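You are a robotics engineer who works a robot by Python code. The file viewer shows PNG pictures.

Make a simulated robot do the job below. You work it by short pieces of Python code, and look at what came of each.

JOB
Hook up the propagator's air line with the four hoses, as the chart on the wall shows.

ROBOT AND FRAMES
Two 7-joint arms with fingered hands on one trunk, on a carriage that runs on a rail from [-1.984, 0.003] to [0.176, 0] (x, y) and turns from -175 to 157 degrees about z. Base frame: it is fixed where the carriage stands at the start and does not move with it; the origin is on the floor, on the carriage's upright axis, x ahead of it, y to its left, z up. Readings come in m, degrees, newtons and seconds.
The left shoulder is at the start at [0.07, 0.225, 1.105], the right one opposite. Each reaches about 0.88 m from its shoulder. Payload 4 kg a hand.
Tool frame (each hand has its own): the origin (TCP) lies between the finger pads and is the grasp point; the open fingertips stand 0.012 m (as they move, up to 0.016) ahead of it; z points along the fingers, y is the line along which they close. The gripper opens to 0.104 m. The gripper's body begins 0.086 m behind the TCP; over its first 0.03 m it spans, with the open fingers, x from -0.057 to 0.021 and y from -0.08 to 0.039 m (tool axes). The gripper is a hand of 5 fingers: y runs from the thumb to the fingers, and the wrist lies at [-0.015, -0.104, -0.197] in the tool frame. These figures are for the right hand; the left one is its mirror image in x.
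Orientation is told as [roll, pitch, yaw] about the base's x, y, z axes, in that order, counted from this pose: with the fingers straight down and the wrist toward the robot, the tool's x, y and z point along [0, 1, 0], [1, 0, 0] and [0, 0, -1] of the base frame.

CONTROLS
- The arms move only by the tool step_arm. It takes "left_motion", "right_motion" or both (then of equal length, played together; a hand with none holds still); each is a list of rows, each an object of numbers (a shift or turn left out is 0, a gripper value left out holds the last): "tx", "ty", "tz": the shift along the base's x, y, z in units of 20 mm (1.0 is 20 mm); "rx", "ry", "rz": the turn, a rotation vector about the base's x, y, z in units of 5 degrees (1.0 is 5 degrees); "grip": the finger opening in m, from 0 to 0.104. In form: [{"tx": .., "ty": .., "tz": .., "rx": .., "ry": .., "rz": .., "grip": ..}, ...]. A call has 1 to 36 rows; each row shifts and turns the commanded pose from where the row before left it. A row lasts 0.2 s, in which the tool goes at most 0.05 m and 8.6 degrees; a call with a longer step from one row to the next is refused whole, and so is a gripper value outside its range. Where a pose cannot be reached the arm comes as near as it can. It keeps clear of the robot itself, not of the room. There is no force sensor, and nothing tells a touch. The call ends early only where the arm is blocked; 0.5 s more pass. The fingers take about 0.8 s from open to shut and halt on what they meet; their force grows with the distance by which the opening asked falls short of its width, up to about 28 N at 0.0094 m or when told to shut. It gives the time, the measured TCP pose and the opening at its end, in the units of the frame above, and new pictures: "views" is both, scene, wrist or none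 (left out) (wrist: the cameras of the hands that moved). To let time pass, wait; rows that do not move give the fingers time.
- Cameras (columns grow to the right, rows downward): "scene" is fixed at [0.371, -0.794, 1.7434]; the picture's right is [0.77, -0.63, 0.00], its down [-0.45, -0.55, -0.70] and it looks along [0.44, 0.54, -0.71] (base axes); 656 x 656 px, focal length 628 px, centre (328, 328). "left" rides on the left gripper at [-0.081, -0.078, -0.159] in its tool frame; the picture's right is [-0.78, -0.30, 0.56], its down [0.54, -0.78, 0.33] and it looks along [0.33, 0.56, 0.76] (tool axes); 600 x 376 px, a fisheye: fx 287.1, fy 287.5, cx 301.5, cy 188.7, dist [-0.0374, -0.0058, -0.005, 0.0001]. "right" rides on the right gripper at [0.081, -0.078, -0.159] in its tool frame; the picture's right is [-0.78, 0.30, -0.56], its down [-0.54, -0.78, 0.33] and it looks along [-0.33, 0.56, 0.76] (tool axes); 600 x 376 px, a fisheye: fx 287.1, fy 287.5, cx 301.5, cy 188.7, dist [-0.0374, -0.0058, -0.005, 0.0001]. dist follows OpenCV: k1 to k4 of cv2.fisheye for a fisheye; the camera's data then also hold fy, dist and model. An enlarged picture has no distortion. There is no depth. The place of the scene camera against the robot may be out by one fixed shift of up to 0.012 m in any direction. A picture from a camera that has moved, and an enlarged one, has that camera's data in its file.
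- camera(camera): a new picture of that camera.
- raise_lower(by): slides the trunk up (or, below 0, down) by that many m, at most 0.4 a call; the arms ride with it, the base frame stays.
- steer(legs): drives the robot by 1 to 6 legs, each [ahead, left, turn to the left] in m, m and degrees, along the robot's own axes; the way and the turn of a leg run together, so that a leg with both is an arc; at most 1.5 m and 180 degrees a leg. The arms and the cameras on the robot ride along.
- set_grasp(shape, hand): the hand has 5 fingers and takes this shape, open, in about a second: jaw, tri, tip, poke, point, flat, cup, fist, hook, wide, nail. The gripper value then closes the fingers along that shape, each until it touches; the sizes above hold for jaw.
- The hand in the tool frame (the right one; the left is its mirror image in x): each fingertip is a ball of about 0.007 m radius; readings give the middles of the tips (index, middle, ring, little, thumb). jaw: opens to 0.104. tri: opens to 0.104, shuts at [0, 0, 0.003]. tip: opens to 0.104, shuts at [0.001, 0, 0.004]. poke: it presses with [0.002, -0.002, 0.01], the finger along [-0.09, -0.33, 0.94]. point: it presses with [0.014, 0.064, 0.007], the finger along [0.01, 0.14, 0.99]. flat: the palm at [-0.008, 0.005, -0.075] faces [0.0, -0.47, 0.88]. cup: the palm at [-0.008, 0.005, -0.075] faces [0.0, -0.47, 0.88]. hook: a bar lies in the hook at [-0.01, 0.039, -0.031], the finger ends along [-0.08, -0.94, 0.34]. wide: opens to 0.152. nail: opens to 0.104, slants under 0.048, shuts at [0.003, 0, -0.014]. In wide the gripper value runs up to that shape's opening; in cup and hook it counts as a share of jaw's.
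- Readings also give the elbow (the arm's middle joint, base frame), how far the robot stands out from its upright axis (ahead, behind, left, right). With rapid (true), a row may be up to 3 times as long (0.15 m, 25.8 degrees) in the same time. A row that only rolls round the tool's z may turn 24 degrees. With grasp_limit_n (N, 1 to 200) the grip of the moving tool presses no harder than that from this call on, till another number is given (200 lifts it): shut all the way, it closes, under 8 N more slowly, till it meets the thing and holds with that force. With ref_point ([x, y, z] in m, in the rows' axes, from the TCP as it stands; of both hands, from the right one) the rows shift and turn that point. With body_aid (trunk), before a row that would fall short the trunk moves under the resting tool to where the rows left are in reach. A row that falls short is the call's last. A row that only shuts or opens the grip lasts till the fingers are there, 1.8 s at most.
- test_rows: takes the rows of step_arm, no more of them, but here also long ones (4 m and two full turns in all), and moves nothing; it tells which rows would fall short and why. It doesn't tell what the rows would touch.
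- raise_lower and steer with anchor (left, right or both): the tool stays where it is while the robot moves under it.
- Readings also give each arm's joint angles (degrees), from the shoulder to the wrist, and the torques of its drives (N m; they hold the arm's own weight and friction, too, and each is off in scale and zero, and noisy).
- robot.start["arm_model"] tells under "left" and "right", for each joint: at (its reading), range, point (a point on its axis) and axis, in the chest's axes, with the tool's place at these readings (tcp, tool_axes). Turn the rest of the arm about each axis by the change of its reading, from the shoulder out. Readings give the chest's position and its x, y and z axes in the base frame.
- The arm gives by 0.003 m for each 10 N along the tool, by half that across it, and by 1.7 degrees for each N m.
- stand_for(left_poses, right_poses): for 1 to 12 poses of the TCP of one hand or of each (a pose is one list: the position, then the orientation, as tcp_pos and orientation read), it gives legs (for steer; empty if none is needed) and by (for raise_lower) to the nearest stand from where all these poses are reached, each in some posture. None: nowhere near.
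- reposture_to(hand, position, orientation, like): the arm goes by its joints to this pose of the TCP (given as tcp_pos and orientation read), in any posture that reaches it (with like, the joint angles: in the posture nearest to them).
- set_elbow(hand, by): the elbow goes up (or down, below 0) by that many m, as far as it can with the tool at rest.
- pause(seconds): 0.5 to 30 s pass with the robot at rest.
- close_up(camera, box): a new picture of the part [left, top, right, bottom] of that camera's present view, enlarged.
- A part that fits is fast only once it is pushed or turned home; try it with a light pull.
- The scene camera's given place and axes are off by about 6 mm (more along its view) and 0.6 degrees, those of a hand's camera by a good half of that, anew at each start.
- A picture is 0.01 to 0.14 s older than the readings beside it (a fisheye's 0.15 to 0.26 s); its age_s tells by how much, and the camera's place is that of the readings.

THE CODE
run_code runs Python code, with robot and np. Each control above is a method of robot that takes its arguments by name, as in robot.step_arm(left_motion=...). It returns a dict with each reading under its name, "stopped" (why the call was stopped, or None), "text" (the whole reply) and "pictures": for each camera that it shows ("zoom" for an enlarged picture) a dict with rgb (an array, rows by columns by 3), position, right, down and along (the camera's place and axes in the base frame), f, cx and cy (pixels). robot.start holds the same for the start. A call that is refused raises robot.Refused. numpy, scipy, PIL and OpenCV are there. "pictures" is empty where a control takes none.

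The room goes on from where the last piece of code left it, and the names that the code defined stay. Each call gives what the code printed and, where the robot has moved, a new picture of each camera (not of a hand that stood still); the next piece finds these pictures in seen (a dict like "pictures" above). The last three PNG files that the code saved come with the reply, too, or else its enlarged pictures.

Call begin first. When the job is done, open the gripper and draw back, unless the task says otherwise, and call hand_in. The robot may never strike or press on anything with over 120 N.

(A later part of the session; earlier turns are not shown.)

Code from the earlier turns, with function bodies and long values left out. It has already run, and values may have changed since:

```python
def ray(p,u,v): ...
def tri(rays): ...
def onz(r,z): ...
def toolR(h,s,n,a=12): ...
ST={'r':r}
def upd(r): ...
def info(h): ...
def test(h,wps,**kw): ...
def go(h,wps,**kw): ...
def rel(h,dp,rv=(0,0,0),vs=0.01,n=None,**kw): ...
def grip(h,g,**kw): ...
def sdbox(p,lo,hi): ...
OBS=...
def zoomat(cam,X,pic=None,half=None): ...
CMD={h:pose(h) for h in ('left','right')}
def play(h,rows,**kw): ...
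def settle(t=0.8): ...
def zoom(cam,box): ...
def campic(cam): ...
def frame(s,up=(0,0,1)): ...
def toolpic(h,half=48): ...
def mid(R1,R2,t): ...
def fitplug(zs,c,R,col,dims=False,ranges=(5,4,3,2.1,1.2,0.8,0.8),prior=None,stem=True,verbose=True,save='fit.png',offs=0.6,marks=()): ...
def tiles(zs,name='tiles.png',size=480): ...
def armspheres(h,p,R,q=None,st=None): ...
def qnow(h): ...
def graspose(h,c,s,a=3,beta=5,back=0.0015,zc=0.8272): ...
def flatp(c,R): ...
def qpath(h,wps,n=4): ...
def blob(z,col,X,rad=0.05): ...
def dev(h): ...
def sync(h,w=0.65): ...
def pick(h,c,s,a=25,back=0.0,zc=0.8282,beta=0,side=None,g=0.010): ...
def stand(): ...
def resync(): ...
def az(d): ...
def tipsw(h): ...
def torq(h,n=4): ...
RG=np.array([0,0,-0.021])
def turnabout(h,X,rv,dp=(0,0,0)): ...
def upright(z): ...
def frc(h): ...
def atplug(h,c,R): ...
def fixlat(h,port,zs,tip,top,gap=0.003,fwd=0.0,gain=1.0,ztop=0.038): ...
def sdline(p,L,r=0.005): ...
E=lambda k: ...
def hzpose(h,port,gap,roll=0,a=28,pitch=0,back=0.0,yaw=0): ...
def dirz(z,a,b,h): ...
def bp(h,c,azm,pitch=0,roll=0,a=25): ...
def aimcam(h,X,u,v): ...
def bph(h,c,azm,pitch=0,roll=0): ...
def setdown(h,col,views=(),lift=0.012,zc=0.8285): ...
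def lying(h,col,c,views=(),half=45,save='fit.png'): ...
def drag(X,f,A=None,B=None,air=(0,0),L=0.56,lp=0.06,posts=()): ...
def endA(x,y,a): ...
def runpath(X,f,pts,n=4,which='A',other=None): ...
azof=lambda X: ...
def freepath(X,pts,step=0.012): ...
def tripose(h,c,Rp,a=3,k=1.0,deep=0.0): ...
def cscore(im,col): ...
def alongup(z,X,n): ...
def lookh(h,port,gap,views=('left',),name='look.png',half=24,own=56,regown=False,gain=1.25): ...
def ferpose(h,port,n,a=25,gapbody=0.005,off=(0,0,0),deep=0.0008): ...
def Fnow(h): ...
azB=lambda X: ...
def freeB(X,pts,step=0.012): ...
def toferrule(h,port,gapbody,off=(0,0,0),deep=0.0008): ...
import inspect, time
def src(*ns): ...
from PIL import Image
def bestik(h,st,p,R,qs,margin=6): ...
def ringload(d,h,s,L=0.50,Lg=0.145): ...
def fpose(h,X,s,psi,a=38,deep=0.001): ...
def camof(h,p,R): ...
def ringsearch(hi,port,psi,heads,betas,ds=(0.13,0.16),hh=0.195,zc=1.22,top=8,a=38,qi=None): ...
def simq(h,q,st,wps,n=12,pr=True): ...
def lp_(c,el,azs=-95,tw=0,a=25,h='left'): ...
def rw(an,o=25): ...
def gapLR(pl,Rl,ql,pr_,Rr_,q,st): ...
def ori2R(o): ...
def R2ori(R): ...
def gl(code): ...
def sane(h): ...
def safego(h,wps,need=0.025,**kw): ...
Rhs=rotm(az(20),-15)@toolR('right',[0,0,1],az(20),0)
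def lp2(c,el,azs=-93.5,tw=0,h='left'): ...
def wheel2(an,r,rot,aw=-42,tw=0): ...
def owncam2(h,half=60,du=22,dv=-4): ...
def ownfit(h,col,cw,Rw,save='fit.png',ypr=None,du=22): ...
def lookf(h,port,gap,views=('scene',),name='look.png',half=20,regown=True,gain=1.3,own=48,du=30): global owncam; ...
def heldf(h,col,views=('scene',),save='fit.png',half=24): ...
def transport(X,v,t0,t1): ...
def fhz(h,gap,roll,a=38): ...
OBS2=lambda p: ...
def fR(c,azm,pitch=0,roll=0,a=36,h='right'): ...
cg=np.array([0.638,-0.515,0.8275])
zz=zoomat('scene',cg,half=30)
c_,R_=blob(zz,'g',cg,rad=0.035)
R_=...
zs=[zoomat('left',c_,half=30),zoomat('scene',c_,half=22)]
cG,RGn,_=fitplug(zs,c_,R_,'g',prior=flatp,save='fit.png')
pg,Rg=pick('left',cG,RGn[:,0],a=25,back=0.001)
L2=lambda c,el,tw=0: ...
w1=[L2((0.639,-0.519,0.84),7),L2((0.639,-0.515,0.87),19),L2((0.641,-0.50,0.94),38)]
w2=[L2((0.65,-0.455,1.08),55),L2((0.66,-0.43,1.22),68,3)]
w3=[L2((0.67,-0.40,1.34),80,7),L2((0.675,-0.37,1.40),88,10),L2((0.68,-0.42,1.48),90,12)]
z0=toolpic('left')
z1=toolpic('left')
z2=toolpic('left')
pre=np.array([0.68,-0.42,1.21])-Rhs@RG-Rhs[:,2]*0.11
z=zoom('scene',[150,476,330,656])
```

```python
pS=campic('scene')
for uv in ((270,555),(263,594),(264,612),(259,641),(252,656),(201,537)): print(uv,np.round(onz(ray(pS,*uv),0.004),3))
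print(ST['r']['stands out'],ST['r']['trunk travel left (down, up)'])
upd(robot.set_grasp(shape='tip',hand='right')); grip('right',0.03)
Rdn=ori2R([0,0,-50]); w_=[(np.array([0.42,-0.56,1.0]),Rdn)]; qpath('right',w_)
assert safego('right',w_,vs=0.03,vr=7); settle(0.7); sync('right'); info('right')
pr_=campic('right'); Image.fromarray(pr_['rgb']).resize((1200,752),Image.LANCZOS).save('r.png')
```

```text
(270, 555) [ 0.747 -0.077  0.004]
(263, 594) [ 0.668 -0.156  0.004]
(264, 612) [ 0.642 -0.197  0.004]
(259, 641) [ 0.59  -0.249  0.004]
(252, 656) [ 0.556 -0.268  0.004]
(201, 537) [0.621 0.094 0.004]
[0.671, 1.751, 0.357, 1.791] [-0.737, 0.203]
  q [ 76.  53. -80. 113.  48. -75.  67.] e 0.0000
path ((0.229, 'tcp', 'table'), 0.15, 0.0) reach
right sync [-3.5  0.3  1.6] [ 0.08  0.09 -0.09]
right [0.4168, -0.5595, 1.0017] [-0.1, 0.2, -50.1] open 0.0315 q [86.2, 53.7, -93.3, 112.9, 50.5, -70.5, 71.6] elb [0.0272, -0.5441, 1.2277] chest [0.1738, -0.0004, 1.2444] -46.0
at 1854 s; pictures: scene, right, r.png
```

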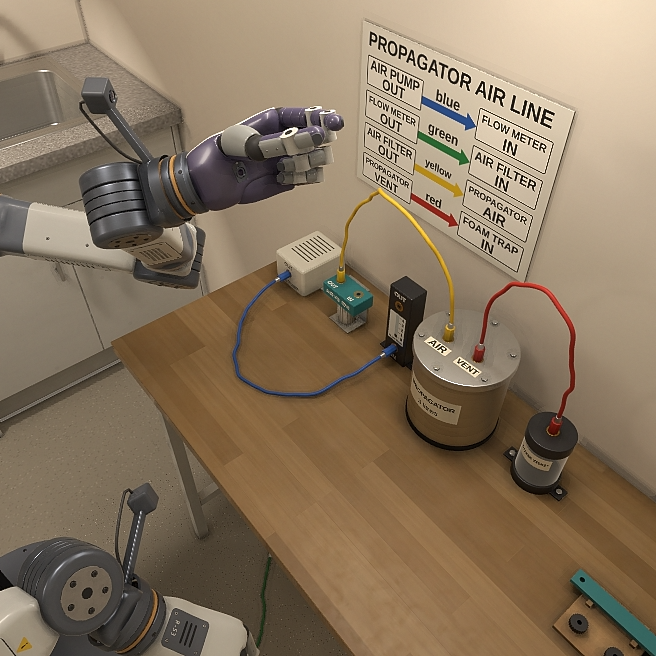

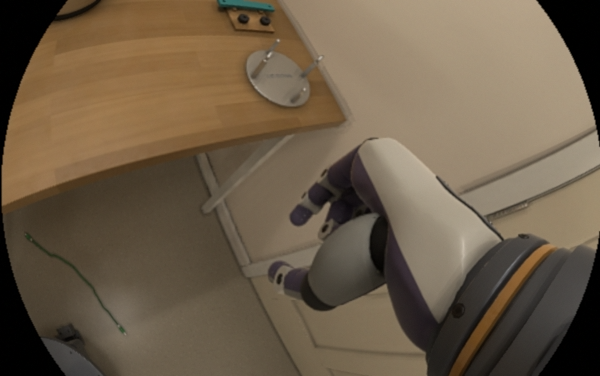

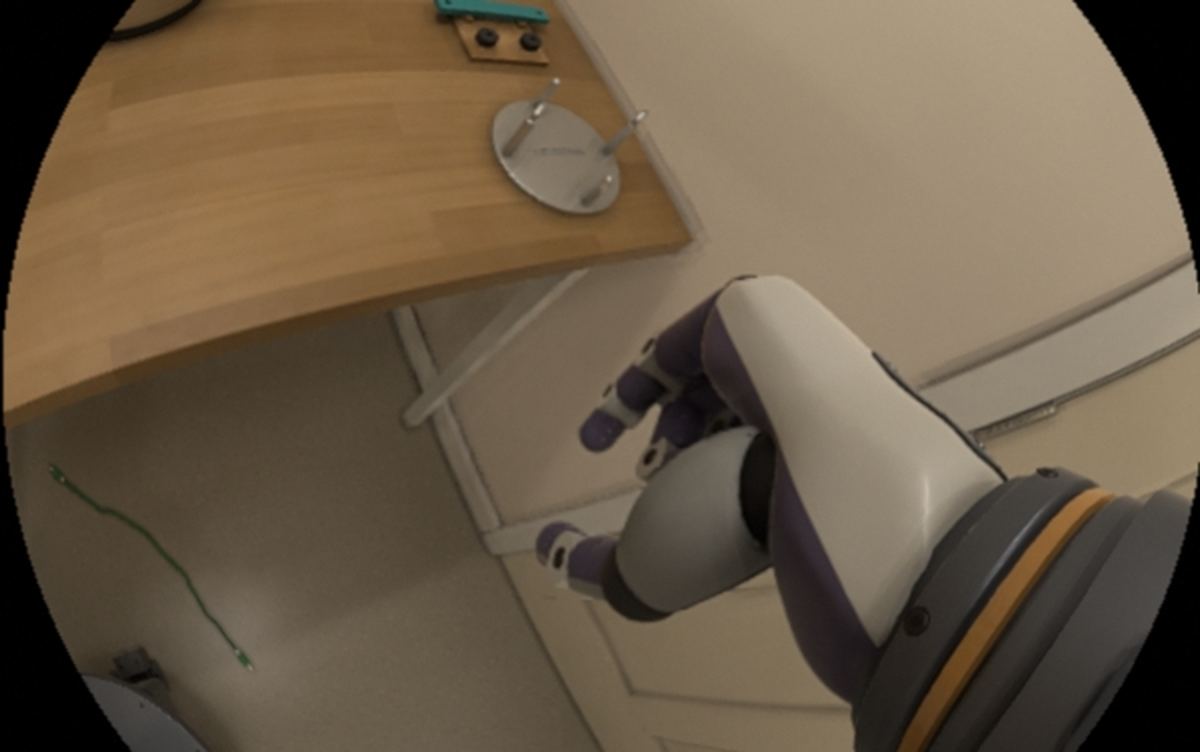

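```python
HF=np.array([onz(ray(pr_,u/2,v/2),0.005) for u,v in ((244,660),(228,641),(205,612),(185,577),(160,548),(135,524),(105,510),(80,494),(58,474))]); print(np.round(HF,3), np.r_[0,np.cumsum(np.linalg.norm(np.diff(HF,axis=0),axis=1))].round(3))
print('rail end',[np.round(onz(ray(pr_,u/2,v/2),z),3) for u,v,z in ((140,650,0.05),(160,685,0.03))],'leg',np.round(onz(ray(pr_,410/2,424/2),0.0),3))
print('base rim',[np.round(onz(ray(pS,u,v),z),3) for u,v in ((135,600),(100,548),(50,540)) for z in (0.15,0.3)])
pk=[np.r_[HF[0][:2],0.012],np.r_[HF[4][:2],0.03]]
print(robot.stand_for(right_poses=[[float(a) for a in list(x)+[0,0,-52]] for x in pk])['text'][:500])
```

```text
[[ 0.305 -0.344  0.005]
 [ 0.349 -0.331  0.005]
 [ 0.416 -0.311  0.005]
 [ 0.49  -0.299  0.005]
 [ 0.557 -0.268  0.005]
 [ 0.616 -0.23   0.005]
 [ 0.661 -0.169  0.005]
 [ 0.707 -0.117  0.005]
 [ 0.76  -0.07   0.005]] [0.    0.047 0.116 0.191 0.265 0.335 0.411 0.48  0.551]
rail end [array([ 0.392, -0.143,  0.05 ]), array([ 0.318, -0.144,  0.03 ])] leg [ 0.625 -0.887  0.   ]
base rim [array([ 0.386, -0.022,  0.15 ]), array([ 0.385, -0.095,  0.3  ]), array([0.376, 0.16 , 0.15 ]), array([0.376, 0.069, 0.3  ]), array([0.282, 0.265, 0.15 ]), array([0.291, 0.164, 0.3  ])]
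legs: []
by: -0.7
at 1854 s; pictures: scene
```

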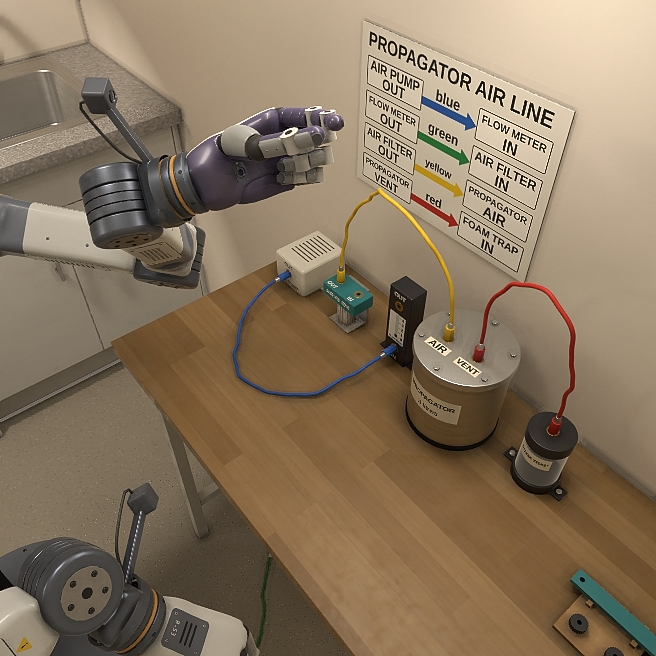

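```python
print('cabinet foot',[np.round(onz(ray(pS,u,v),0.0),2) for u,v in ((2,430),(100,372))],'counter edge',[np.round(onz(ray(pS,u,v),0.9),2) for u,v in ((2,172),(178,108))])
stF=(0.02,-15,0.52)
def floorR(psi): return toolR('right',az(psi+90),[0,0,-1],0)
pF=[(np.array([0.36,-0.36,0.35]),floorR(-60)),(np.array([0.33,-0.337,0.01]),floorR(-74)),(np.array([0.45,-0.305,0.025]),floorR(-78)),(np.array([0.557,-0.268,0.03]),floorR(-62)),(np.array([0.45,-0.33,0.30]),floorR(-55))]
simq('right',[60,40,-70,110,40,-60,90],stF,pF)
hd=np.radians(stand()[1]); dx=0.02-stand()[0]
r=upd(robot.steer(legs=[[float(dx*np.cos(hd)),float(-dx*np.sin(hd)),0],[0,0,float(-15-stand()[1])]])); print(r['stopped']); resync()
```

```text
cabinet foot [array([0.3 , 0.85, 0.  ]), array([ 0.67,  0.88, -0.  ])] counter edge [array([0.61, 0.78, 0.9 ]), array([1.12, 0.8 , 0.9 ])]
  q [ 105.   59. -100.  139.   66. -106.  120.] e 0.0001
  q [ 43.  45. -95. 111.  17. -98. 139.] e 0.0001 elb [ 0.14 -0.5   0.33]
  q [  36.   27.  -70.   92.   12. -103.  120.] e 0.0001 elb [ 0.18 -0.42  0.27]
  q [ 42.  15. -67.  74.   8. -90. 101.] e 0.0000 elb [ 0.23 -0.36  0.28]
  q [  74.   46.  -76.  123.   46. -112.  106.] e 0.0001 elb [ 0.2  -0.52  0.45]
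None
left [0.6673, -0.0969, 1.4784] [-115.0, -0.1, 43.2] open 0.0098 q [70.6, 12.6, -40.0, 105.8, -22.8, -73.8, 150.1] elb [0.4701, 0.1757, 1.1453] chest [0.0207, 0.0002, 1.2429] -15.0
right [0.5172, -0.3548, 1.001] [0.0, 0.0, -19.2] open 0.0315 q [86.1, 53.7, -93.3, 112.9, 50.5, -70.5, 71.6] elb [0.1694, -0.544, 1.2291] chest [0.0207, 0.0002, 1.2429] -15.0
stand [  0.021 -14.856   1.243] [0.0212, -0.0026, -15.0]
at 1858 s; pictures: scene, right, left
```

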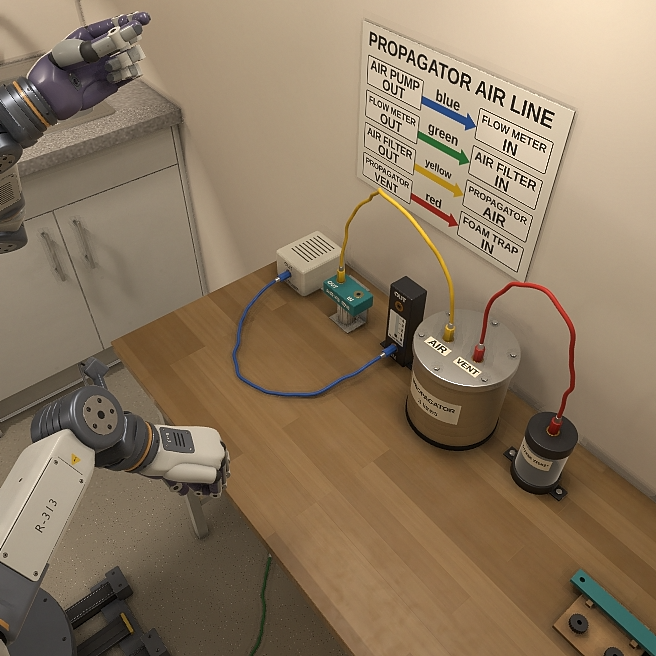

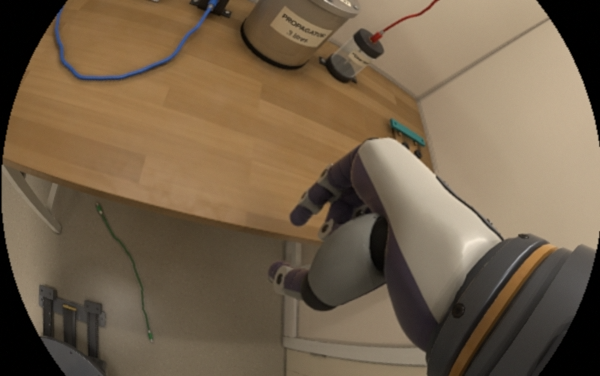

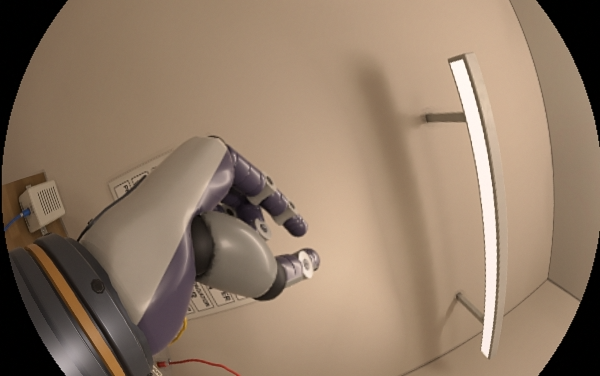

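```python
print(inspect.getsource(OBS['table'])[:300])
OBS_T=dict(OBS)
OBS_F={'floor':lambda p:p[2],'plate':lambda p:sdbox(p,[0.585,-1.0,0.72],[1.09,0.151,0.82]),'leg':lambda p:sdbox(p,[0.60,0.07,0],[0.65,0.12,0.8]),'rail':lambda p:sdbox(p,[-2,-0.15,0],[0.42,0.15,0.09]),'base':lambda p:max(np.hypot(p[0]-stand()[0],p[1])-0.235,p[2]-0.25),'counter':lambda p:0.77-p[1]}
OBS.clear(); OBS.update(OBS_F)
w_=[(np.array([0.39,-0.42,0.95]),floorR(-50))]; qpath('right',w_); assert safego('right',w_,vs=0.03,vr=7)
p,R=CMD['left']; RLp=ori2R([0,0,-55])
w_=[(np.array([0.56,0.0,1.28]),mid(R,RLp,0.5)),(np.array([0.45,0.10,1.04]),RLp)]; qpath('left',w_); assert safego('left',w_,vs=0.035,vr=7)
resync(); print(ST['r']['stands out'])
for h_ in ('left','right'):
    sc,sr=armspheres(h_,*CMD[h_],qnow(h_)); print(h_,'max x',(sc[:,0]+sr).max().round(3),'min z',(sc[:,2]-sr).min().round(3))
```

```text
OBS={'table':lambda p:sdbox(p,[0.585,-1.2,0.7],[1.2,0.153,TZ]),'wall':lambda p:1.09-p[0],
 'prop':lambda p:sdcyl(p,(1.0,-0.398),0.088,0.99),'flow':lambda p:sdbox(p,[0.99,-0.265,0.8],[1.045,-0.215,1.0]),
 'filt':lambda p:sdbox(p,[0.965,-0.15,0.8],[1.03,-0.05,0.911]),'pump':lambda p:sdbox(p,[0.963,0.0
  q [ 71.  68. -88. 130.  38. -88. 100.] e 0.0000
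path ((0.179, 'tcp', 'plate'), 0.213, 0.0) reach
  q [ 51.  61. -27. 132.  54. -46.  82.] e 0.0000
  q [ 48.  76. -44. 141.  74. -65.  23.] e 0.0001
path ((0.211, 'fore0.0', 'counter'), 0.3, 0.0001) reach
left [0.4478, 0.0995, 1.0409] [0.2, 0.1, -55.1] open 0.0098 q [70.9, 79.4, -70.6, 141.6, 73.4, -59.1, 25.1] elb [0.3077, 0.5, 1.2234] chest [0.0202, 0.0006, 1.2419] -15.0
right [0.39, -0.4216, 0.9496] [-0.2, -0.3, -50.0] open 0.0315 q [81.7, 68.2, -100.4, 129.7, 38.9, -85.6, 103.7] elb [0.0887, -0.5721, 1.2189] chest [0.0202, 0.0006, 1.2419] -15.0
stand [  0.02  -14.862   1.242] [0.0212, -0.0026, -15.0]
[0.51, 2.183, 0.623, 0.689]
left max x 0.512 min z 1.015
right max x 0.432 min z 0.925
at 1866 s; pictures: scene, right, left
```

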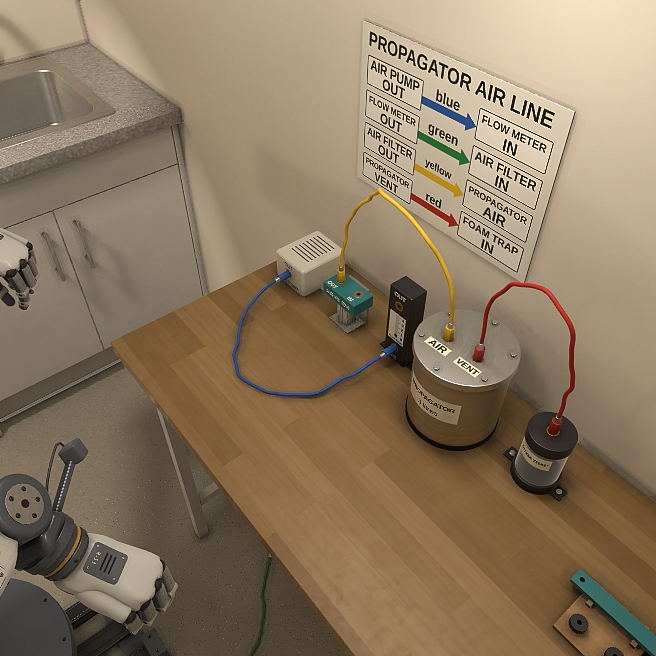

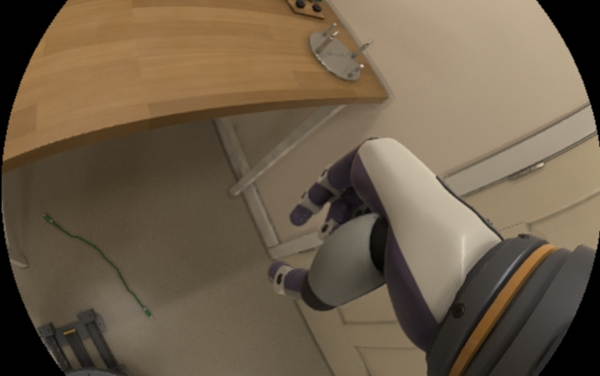

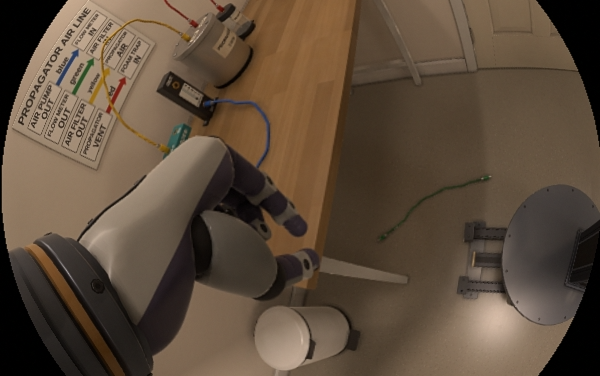

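```python
r=upd(robot.raise_lower(by=-0.36)); print(r['stopped']); 
r=upd(robot.raise_lower(by=-0.34)); print(r['stopped']); resync(); print(ST['r']['trunk travel left (down, up)'])
```

```text
None
None
left [0.4498, 0.1005, 0.3405] [0.2, 0.1, -55.1] open 0.0098 q [68.3, 79.3, -68.8, 141.6, 72.5, -59.0, 25.1] elb [0.3073, 0.4998, 0.5186] chest [0.0216, 0.0005, 0.5458] -15.0
right [0.3883, -0.4197, 0.2505] [-0.1, -0.3, -50.0] open 0.0315 q [80.0, 68.2, -99.3, 129.5, 38.1, -85.6, 103.7] elb [0.0892, -0.5686, 0.5178] chest [0.0216, 0.0005, 0.5458] -15.0
stand [  0.022 -14.862   0.546] [0.0212, -0.0026, -15.0]
[-0.038, 0.902]
at 1876 s; pictures: scene, right, left
```

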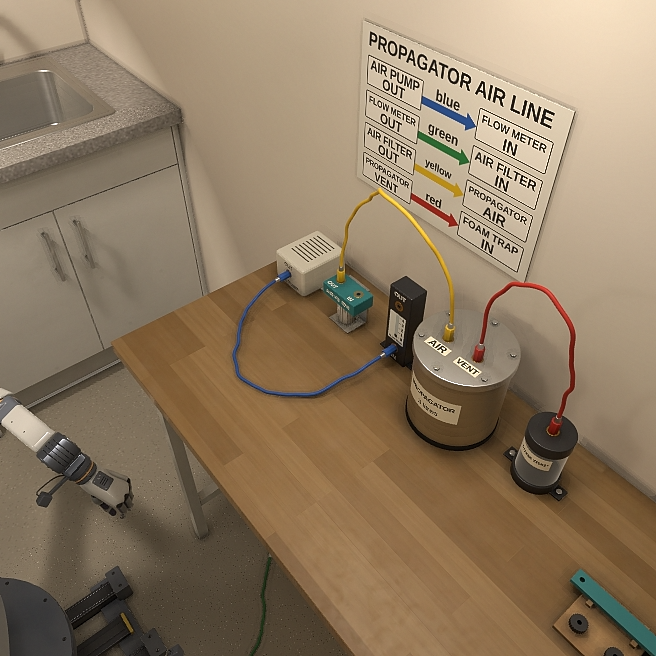

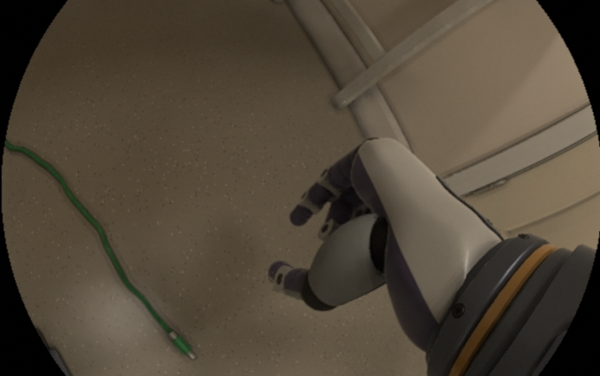

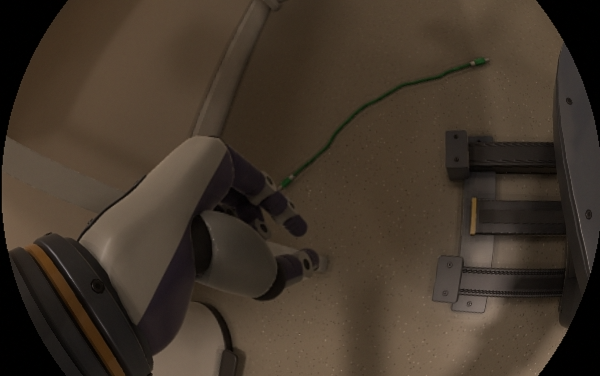

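```python
pR_,pL_=campic('right'),campic('left')
cF,e_=tri([ray(pR_,183,346),ray(pL_,480,62)]); print(cF,e_)
HF=np.array([onz(ray(pR_,u,v),0.004) for u,v in ((183,346),(170,331),(148,305),(128,284),(112,255),(101,230),(85,213),(68,192),(55,172),(35,156),(10,146))]); print(np.round(HF,3).tolist(), np.r_[0,np.cumsum(np.linalg.norm(np.diff(HF,axis=0),axis=1))].round(3))
print(np.round([onz(ray(pL_,u,v),0.004) for u,v in ((480,62),(440,76),(405,85),(362,107),(332,138),(328,147),(288,182))],3).tolist())
upd(robot.set_grasp(shape='nail',hand='right')); grip('right',0.024); settle(0.5); print(ST['r']['right_fingertips'],ST['r']['right_opening'])
w_=[(np.array([cF[0]+0.03,cF[1]+0.005,0.07]),floorR(-74))]; qpath('right',w_); assert safego('right',w_,vs=0.025,vr=5); settle(0.8); sync('right'); info('right')
zs=[zoomat('right',cF,half=34),zoomat('left',cF,half=12)]; tiles(zs,size=600)
```

```text
[ 0.3066 -0.3419  0.011 ] [0.0015637388138786351, 0.0015637388138786538]
[[0.303, -0.343, 0.004], [0.331, -0.337, 0.004], [0.375, -0.324, 0.004], [0.411, -0.309, 0.004], [0.455, -0.302, 0.004], [0.493, -0.298, 0.004], [0.523, -0.281, 0.004], [0.561, -0.26, 0.004], [0.597, -0.243, 0.004], [0.634, -0.208, 0.004], [0.669, -0.152, 0.004]] [0.    0.028 0.074 0.113 0.158 0.196 0.231 0.273 0.314 0.365 0.43 ]
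[[0.308, -0.348, 0.004], [0.408, -0.314, 0.004], [0.492, -0.299, 0.004], [0.596, -0.251, 0.004], [0.662, -0.176, 0.004], [0.668, -0.153, 0.004], [0.762, -0.07, 0.004]]
[[0.0032, 0.0185, -0.0139], [-0.0097, -0.0042, -0.0473], [-0.0247, -0.0068, -0.0548], [-0.0367, -0.0077, -0.0614], [0.0017, -0.0196, -0.014]] 0.0243
  q [  42.   46.  -89.  116.   18. -103.  135.] e 0.0001
path ((0.055, 'tcp', 'floor'), 0.287, 0.0001) reach
right sync [ 2.1 -0.4 -0.4] [0.13 0.03 0.13]
right [0.3396, -0.3377, 0.0703] [0.0, 0.1, -73.9] open 0.0243 q [56.0, 45.1, -105.7, 116.3, 26.2, -98.5, 144.7] elb [0.1757, -0.5071, 0.3964] chest [0.0209, -0.0004, 0.5436] -15.0
at 1883 s; pictures: scene, right, tiles.png
```

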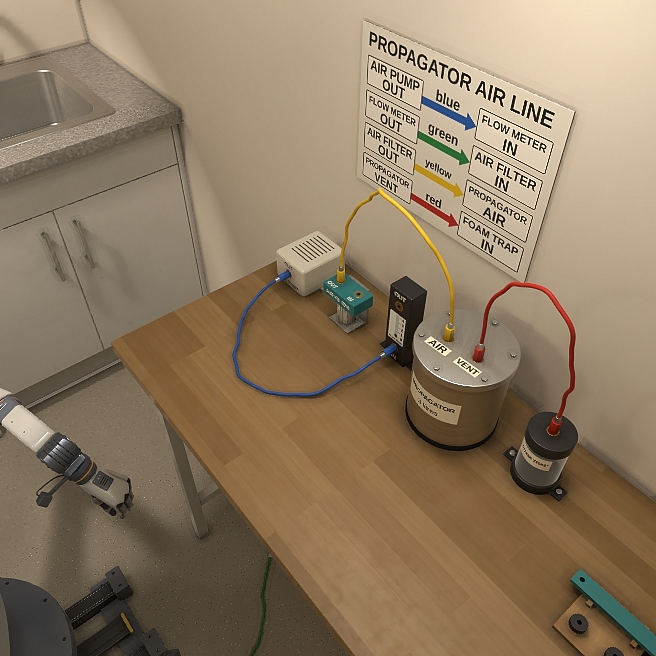

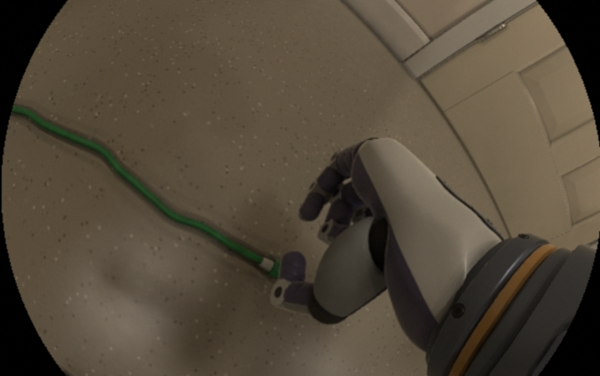

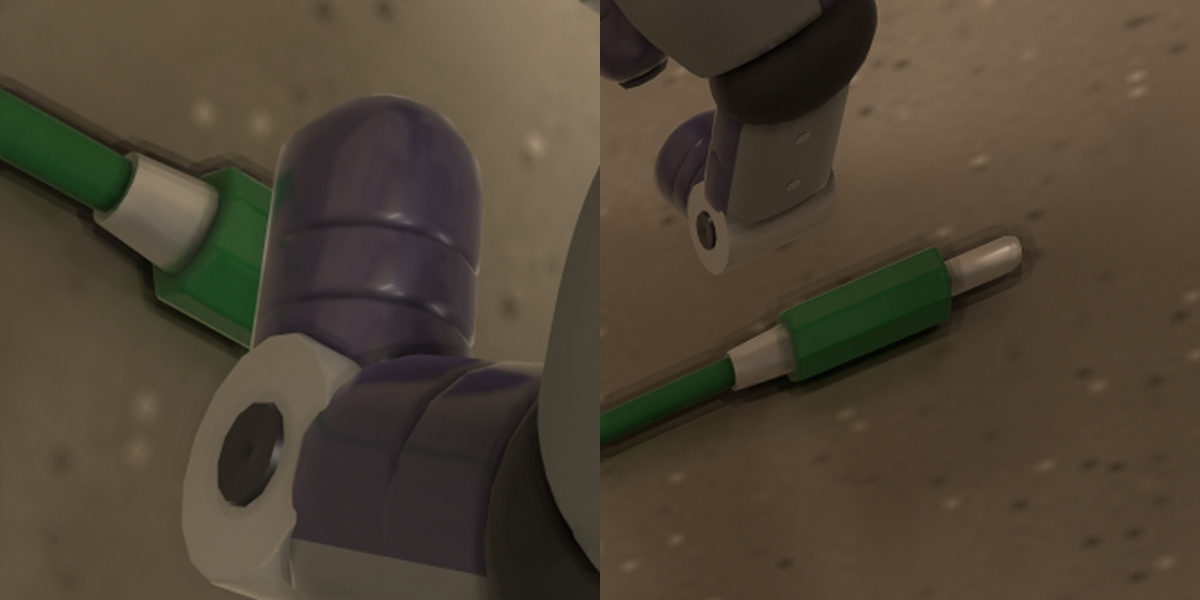

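```python
print([z['rgb'].shape for z in zs])
k0=zs[0]['rgb'].shape[0]/600; k1=zs[1]['rgb'].shape[0]/600
Xe,e_=tri([ray(zs[0],113*k0,182*k0),ray(zs[1],132*k1,372*k1)]); print(Xe,e_, onz(ray(zs[0],113*k0,182*k0),0.0075))
Xh=onz(ray(zs[0],0,112*k0),0.0068); Xe=onz(ray(zs[0],113*k0,182*k0),0.0075); print(Xh, np.degrees(np.arctan2(*(Xh-Xe)[[1,0]])))
Rf=floorR(-74); NP=np.array([0.0025,0,-0.014]); Xg=Xe+az(16)*0.004
def nailat(X,z,R): return np.array([X[0],X[1],z])-R@NP
assert safego('right',[(nailat(Xg,0.03,Rf),Rf)],vs=0.012,need=-0.01); settle(0.6); sync('right')
go('right',[(nailat(Xg,0.013,Rf),Rf)],vs=0.004); settle(0.6); dev('right'); T0=torq('right',2)
for z_ in (0.010,0.008,0.0065):
    go('right',[(nailat(Xg,z_,Rf),Rf)],n=2); settle(0.6); dev('right'); Fnow('right')
tiles([toolpic('right',60),upright(zoomat('left',Xg,half=12))],size=600)
```

```text
[(600, 600, 3), (600, 600, 3)]
[ 0.3315 -0.3341  0.0124] [0.0002253491037764298, 0.0002253491037764716] [ 0.3303 -0.3361  0.0075]
[ 0.3447 -0.3331  0.0068] 11.703017449192467
path ((0.001, 'tcp', 'floor'), 0.292, 0.0001) reach
right sync [ 0.3 -0.2  0.6] [0.08 0.03 0.16]
right dev [-0.8  0.2  0.7] [ 0.09 -0.02 -0.38]
right dev [-0.6 -0.4 -1. ] [ 0.13 -0.02 -0.39]
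F [ 0.  -0.2  0.2]
right dev [0.1 0.2 0.4] [ 0.12  0.01 -0.43]
F [ 0.3  0.3 -0.6]
right dev [-0.2 -0.1  1.2] [ 0.1  -0.01 -0.34]
F [-0.   0.1 -1.2]
at 1892 s; pictures: scene, right, tiles.png
```

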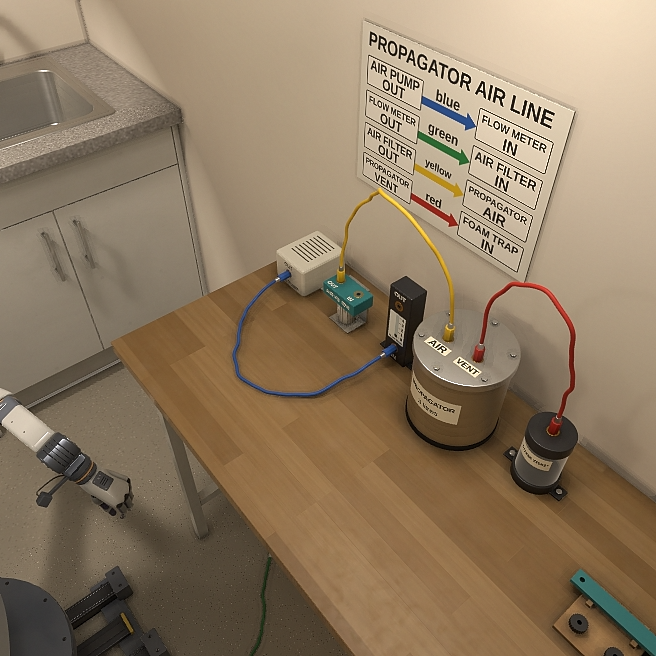

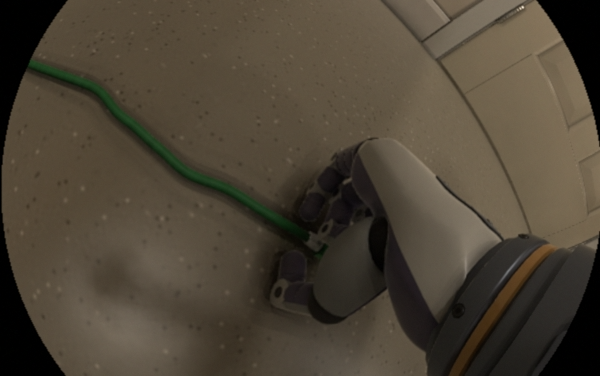

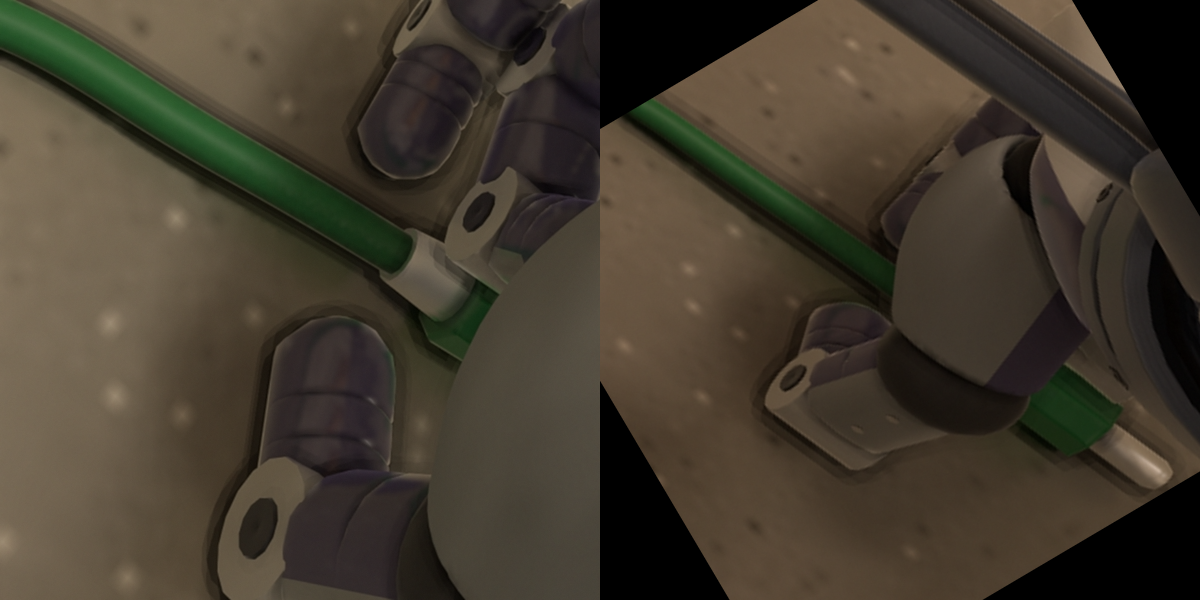

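```python
go('right',[(nailat(Xg,0.0045,Rf),Rf)],n=2); settle(0.6); dev('right'); Fnow('right')
play('right',[{'grip':0.0},{},{}],grasp_limit_n=8); settle(1.0); print(ST['r']['right_fingertips'],ST['r']['right_opening']); Fnow('right'); z1=toolpic('right',60)
rel('right',[0,0,0.008],n=3); settle(0.6); z2=toolpic('right',60); print(ST['r']['right_fingertips'],ST['r']['right_opening'])
tiles([z1,z2,upright(zoomat('left',Xg,half=12))],size=550)
```

```text
right dev [-0.  -0.4  2.8] [-0.06 -0.08 -0.31]
F [ 1.1  0.1 -5.5]
[[0.0035, 0.0075, -0.0149], [-0.0077, -0.0027, -0.0589], [-0.0244, -0.005, -0.0646], [-0.037, -0.0051, -0.0701], [0.0027, -0.0104, -0.0162]] 0.0048
F [-0.   1.9 -5.3]
[[0.0038, 0.0071, -0.0127], [-0.0082, -0.0032, -0.0536], [-0.0248, -0.0066, -0.0621], [-0.0375, -0.0065, -0.0682], [0.0023, -0.0111, -0.0147]] 0.0024
at 1899 s; pictures: scene, right, tiles.png
```

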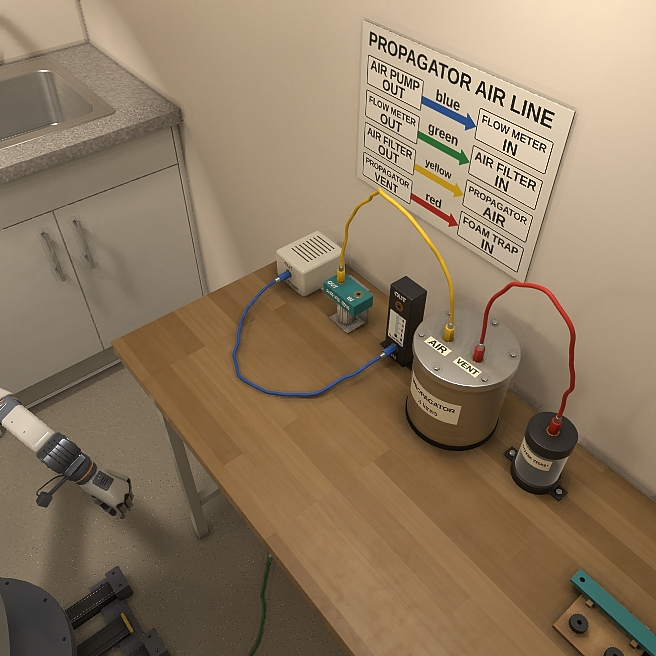

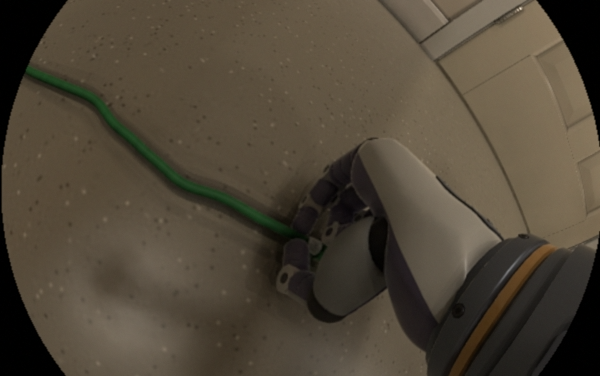

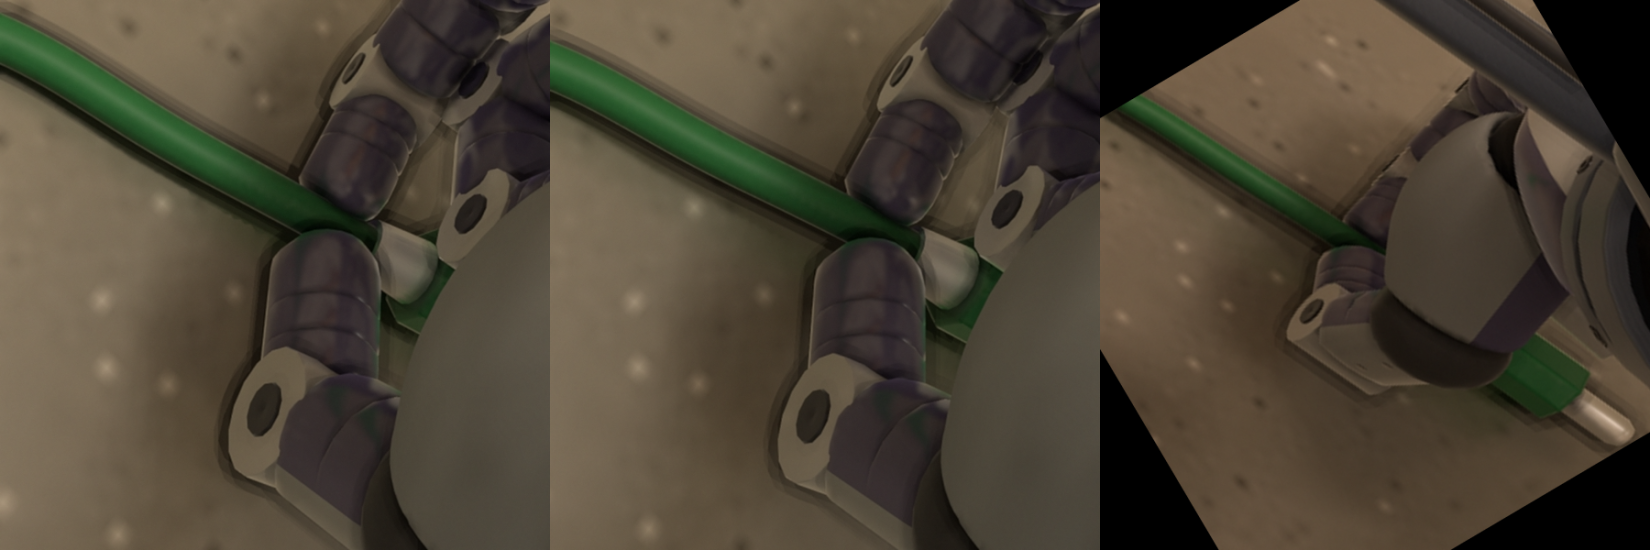

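```python
p,R=CMD['right']; go('right',[(p+az(16)*0.006+[0,0,0.05],R)],vs=0.007); settle(0.6); z1=toolpic('right',60); settle(6); z2=toolpic('right',60); print(ST['r']['right_fingertips'],ST['r']['right_opening'])
tiles([z1,z2,upright(zoomat('left',Xg+[0.05,0,0.04],half=50))],size=550)
```

```text
[[0.0038, 0.0055, -0.0135], [-0.0081, -0.0037, -0.0541], [-0.0249, -0.0046, -0.0624], [-0.0359, -0.0066, -0.068], [0.0025, -0.0107, -0.0152]] 0.0026
at 1908 s; pictures: scene, right, tiles.png
```

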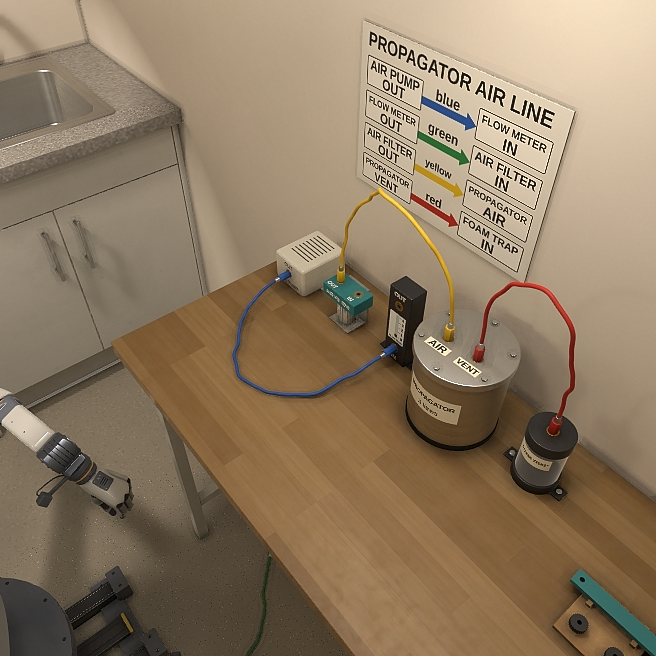

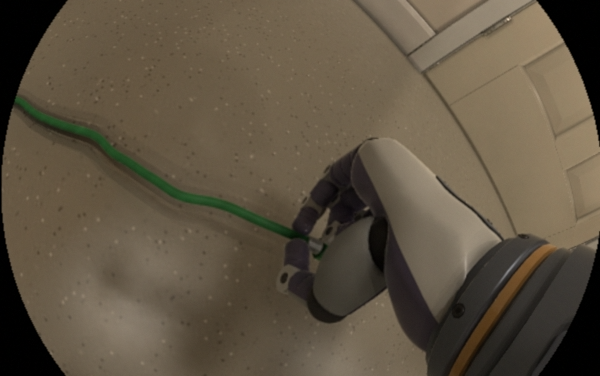

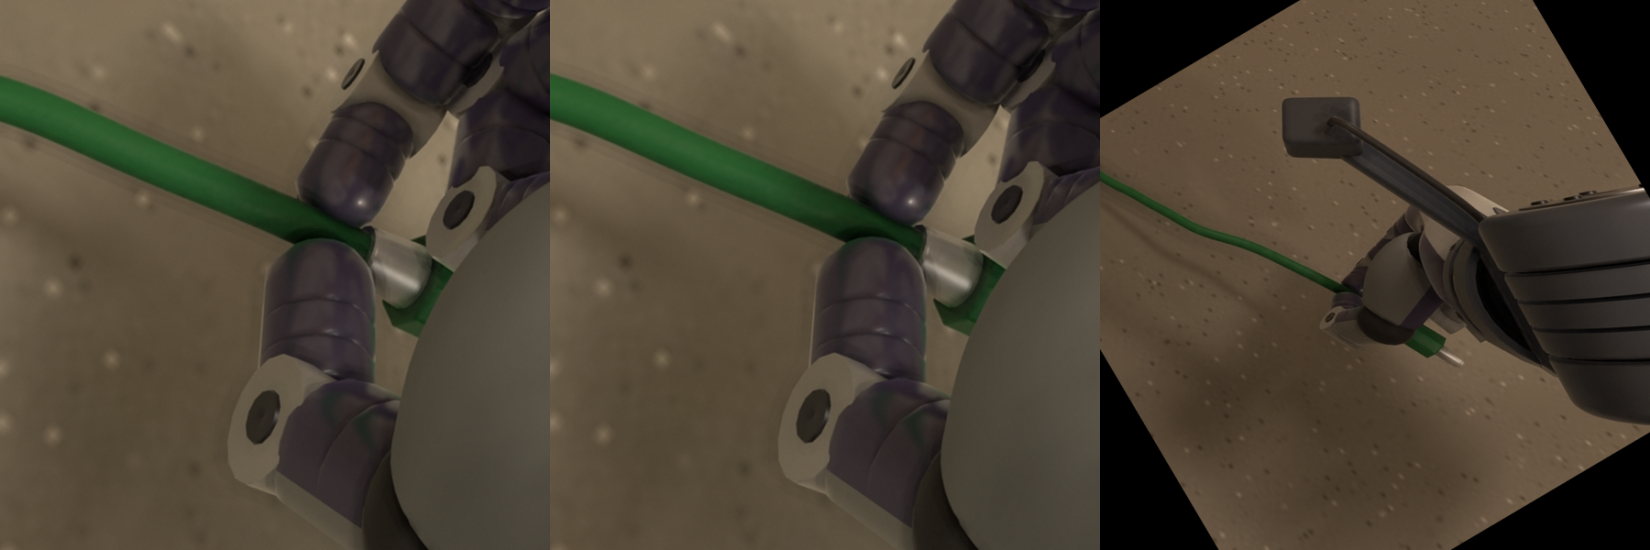

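```python
p,R=CMD['right']; Xp=p+R@NP
p1,R1=turnabout('right',Xp,az(106)*14,az(16)*0.025+[0,0,0.19-Xp[2]]); print(np.round(R1[:,0],2)); qpath('right',[(p1,R1)])
assert safego('right',[(p1,R1)],vs=0.009,vr=2); settle(1.0); sync('right'); info('right'); z1=toolpic('right',60)
upd(robot.set_grasp(shape='tri',hand='left')); grip('left',0.04); sync('left')
pics=[campic('left'),campic('right')]
tiles([z1,upright(zoomat('left',(0.5,-0.29,0.06),half=90))],size=700)
```

```text
[ 0.93  0.27 -0.24]
  q [  71.   40. -101.  118.   52. -114.  136.] e 0.0001
path ((0.05, 'tcp', 'floor'), 0.235, 0.0001) reach
right sync [ 0.1 -1.1 -0.7] [ 0.06  0.12 -0.31]
right [0.3577, -0.3295, 0.1761] [-14.1, 0.0, -74.3] open 0.0017 q [75.4, 39.5, -106.0, 118.1, 54.6, -110.8, 137.6] elb [0.2317, -0.5012, 0.4669] chest [0.0205, -0.001, 0.5428] -15.0
left sync [ 0.   0.  -0.2] [ 0. -0.  0.]
at 1915 s; pictures: scene, right, left, tiles.png
```

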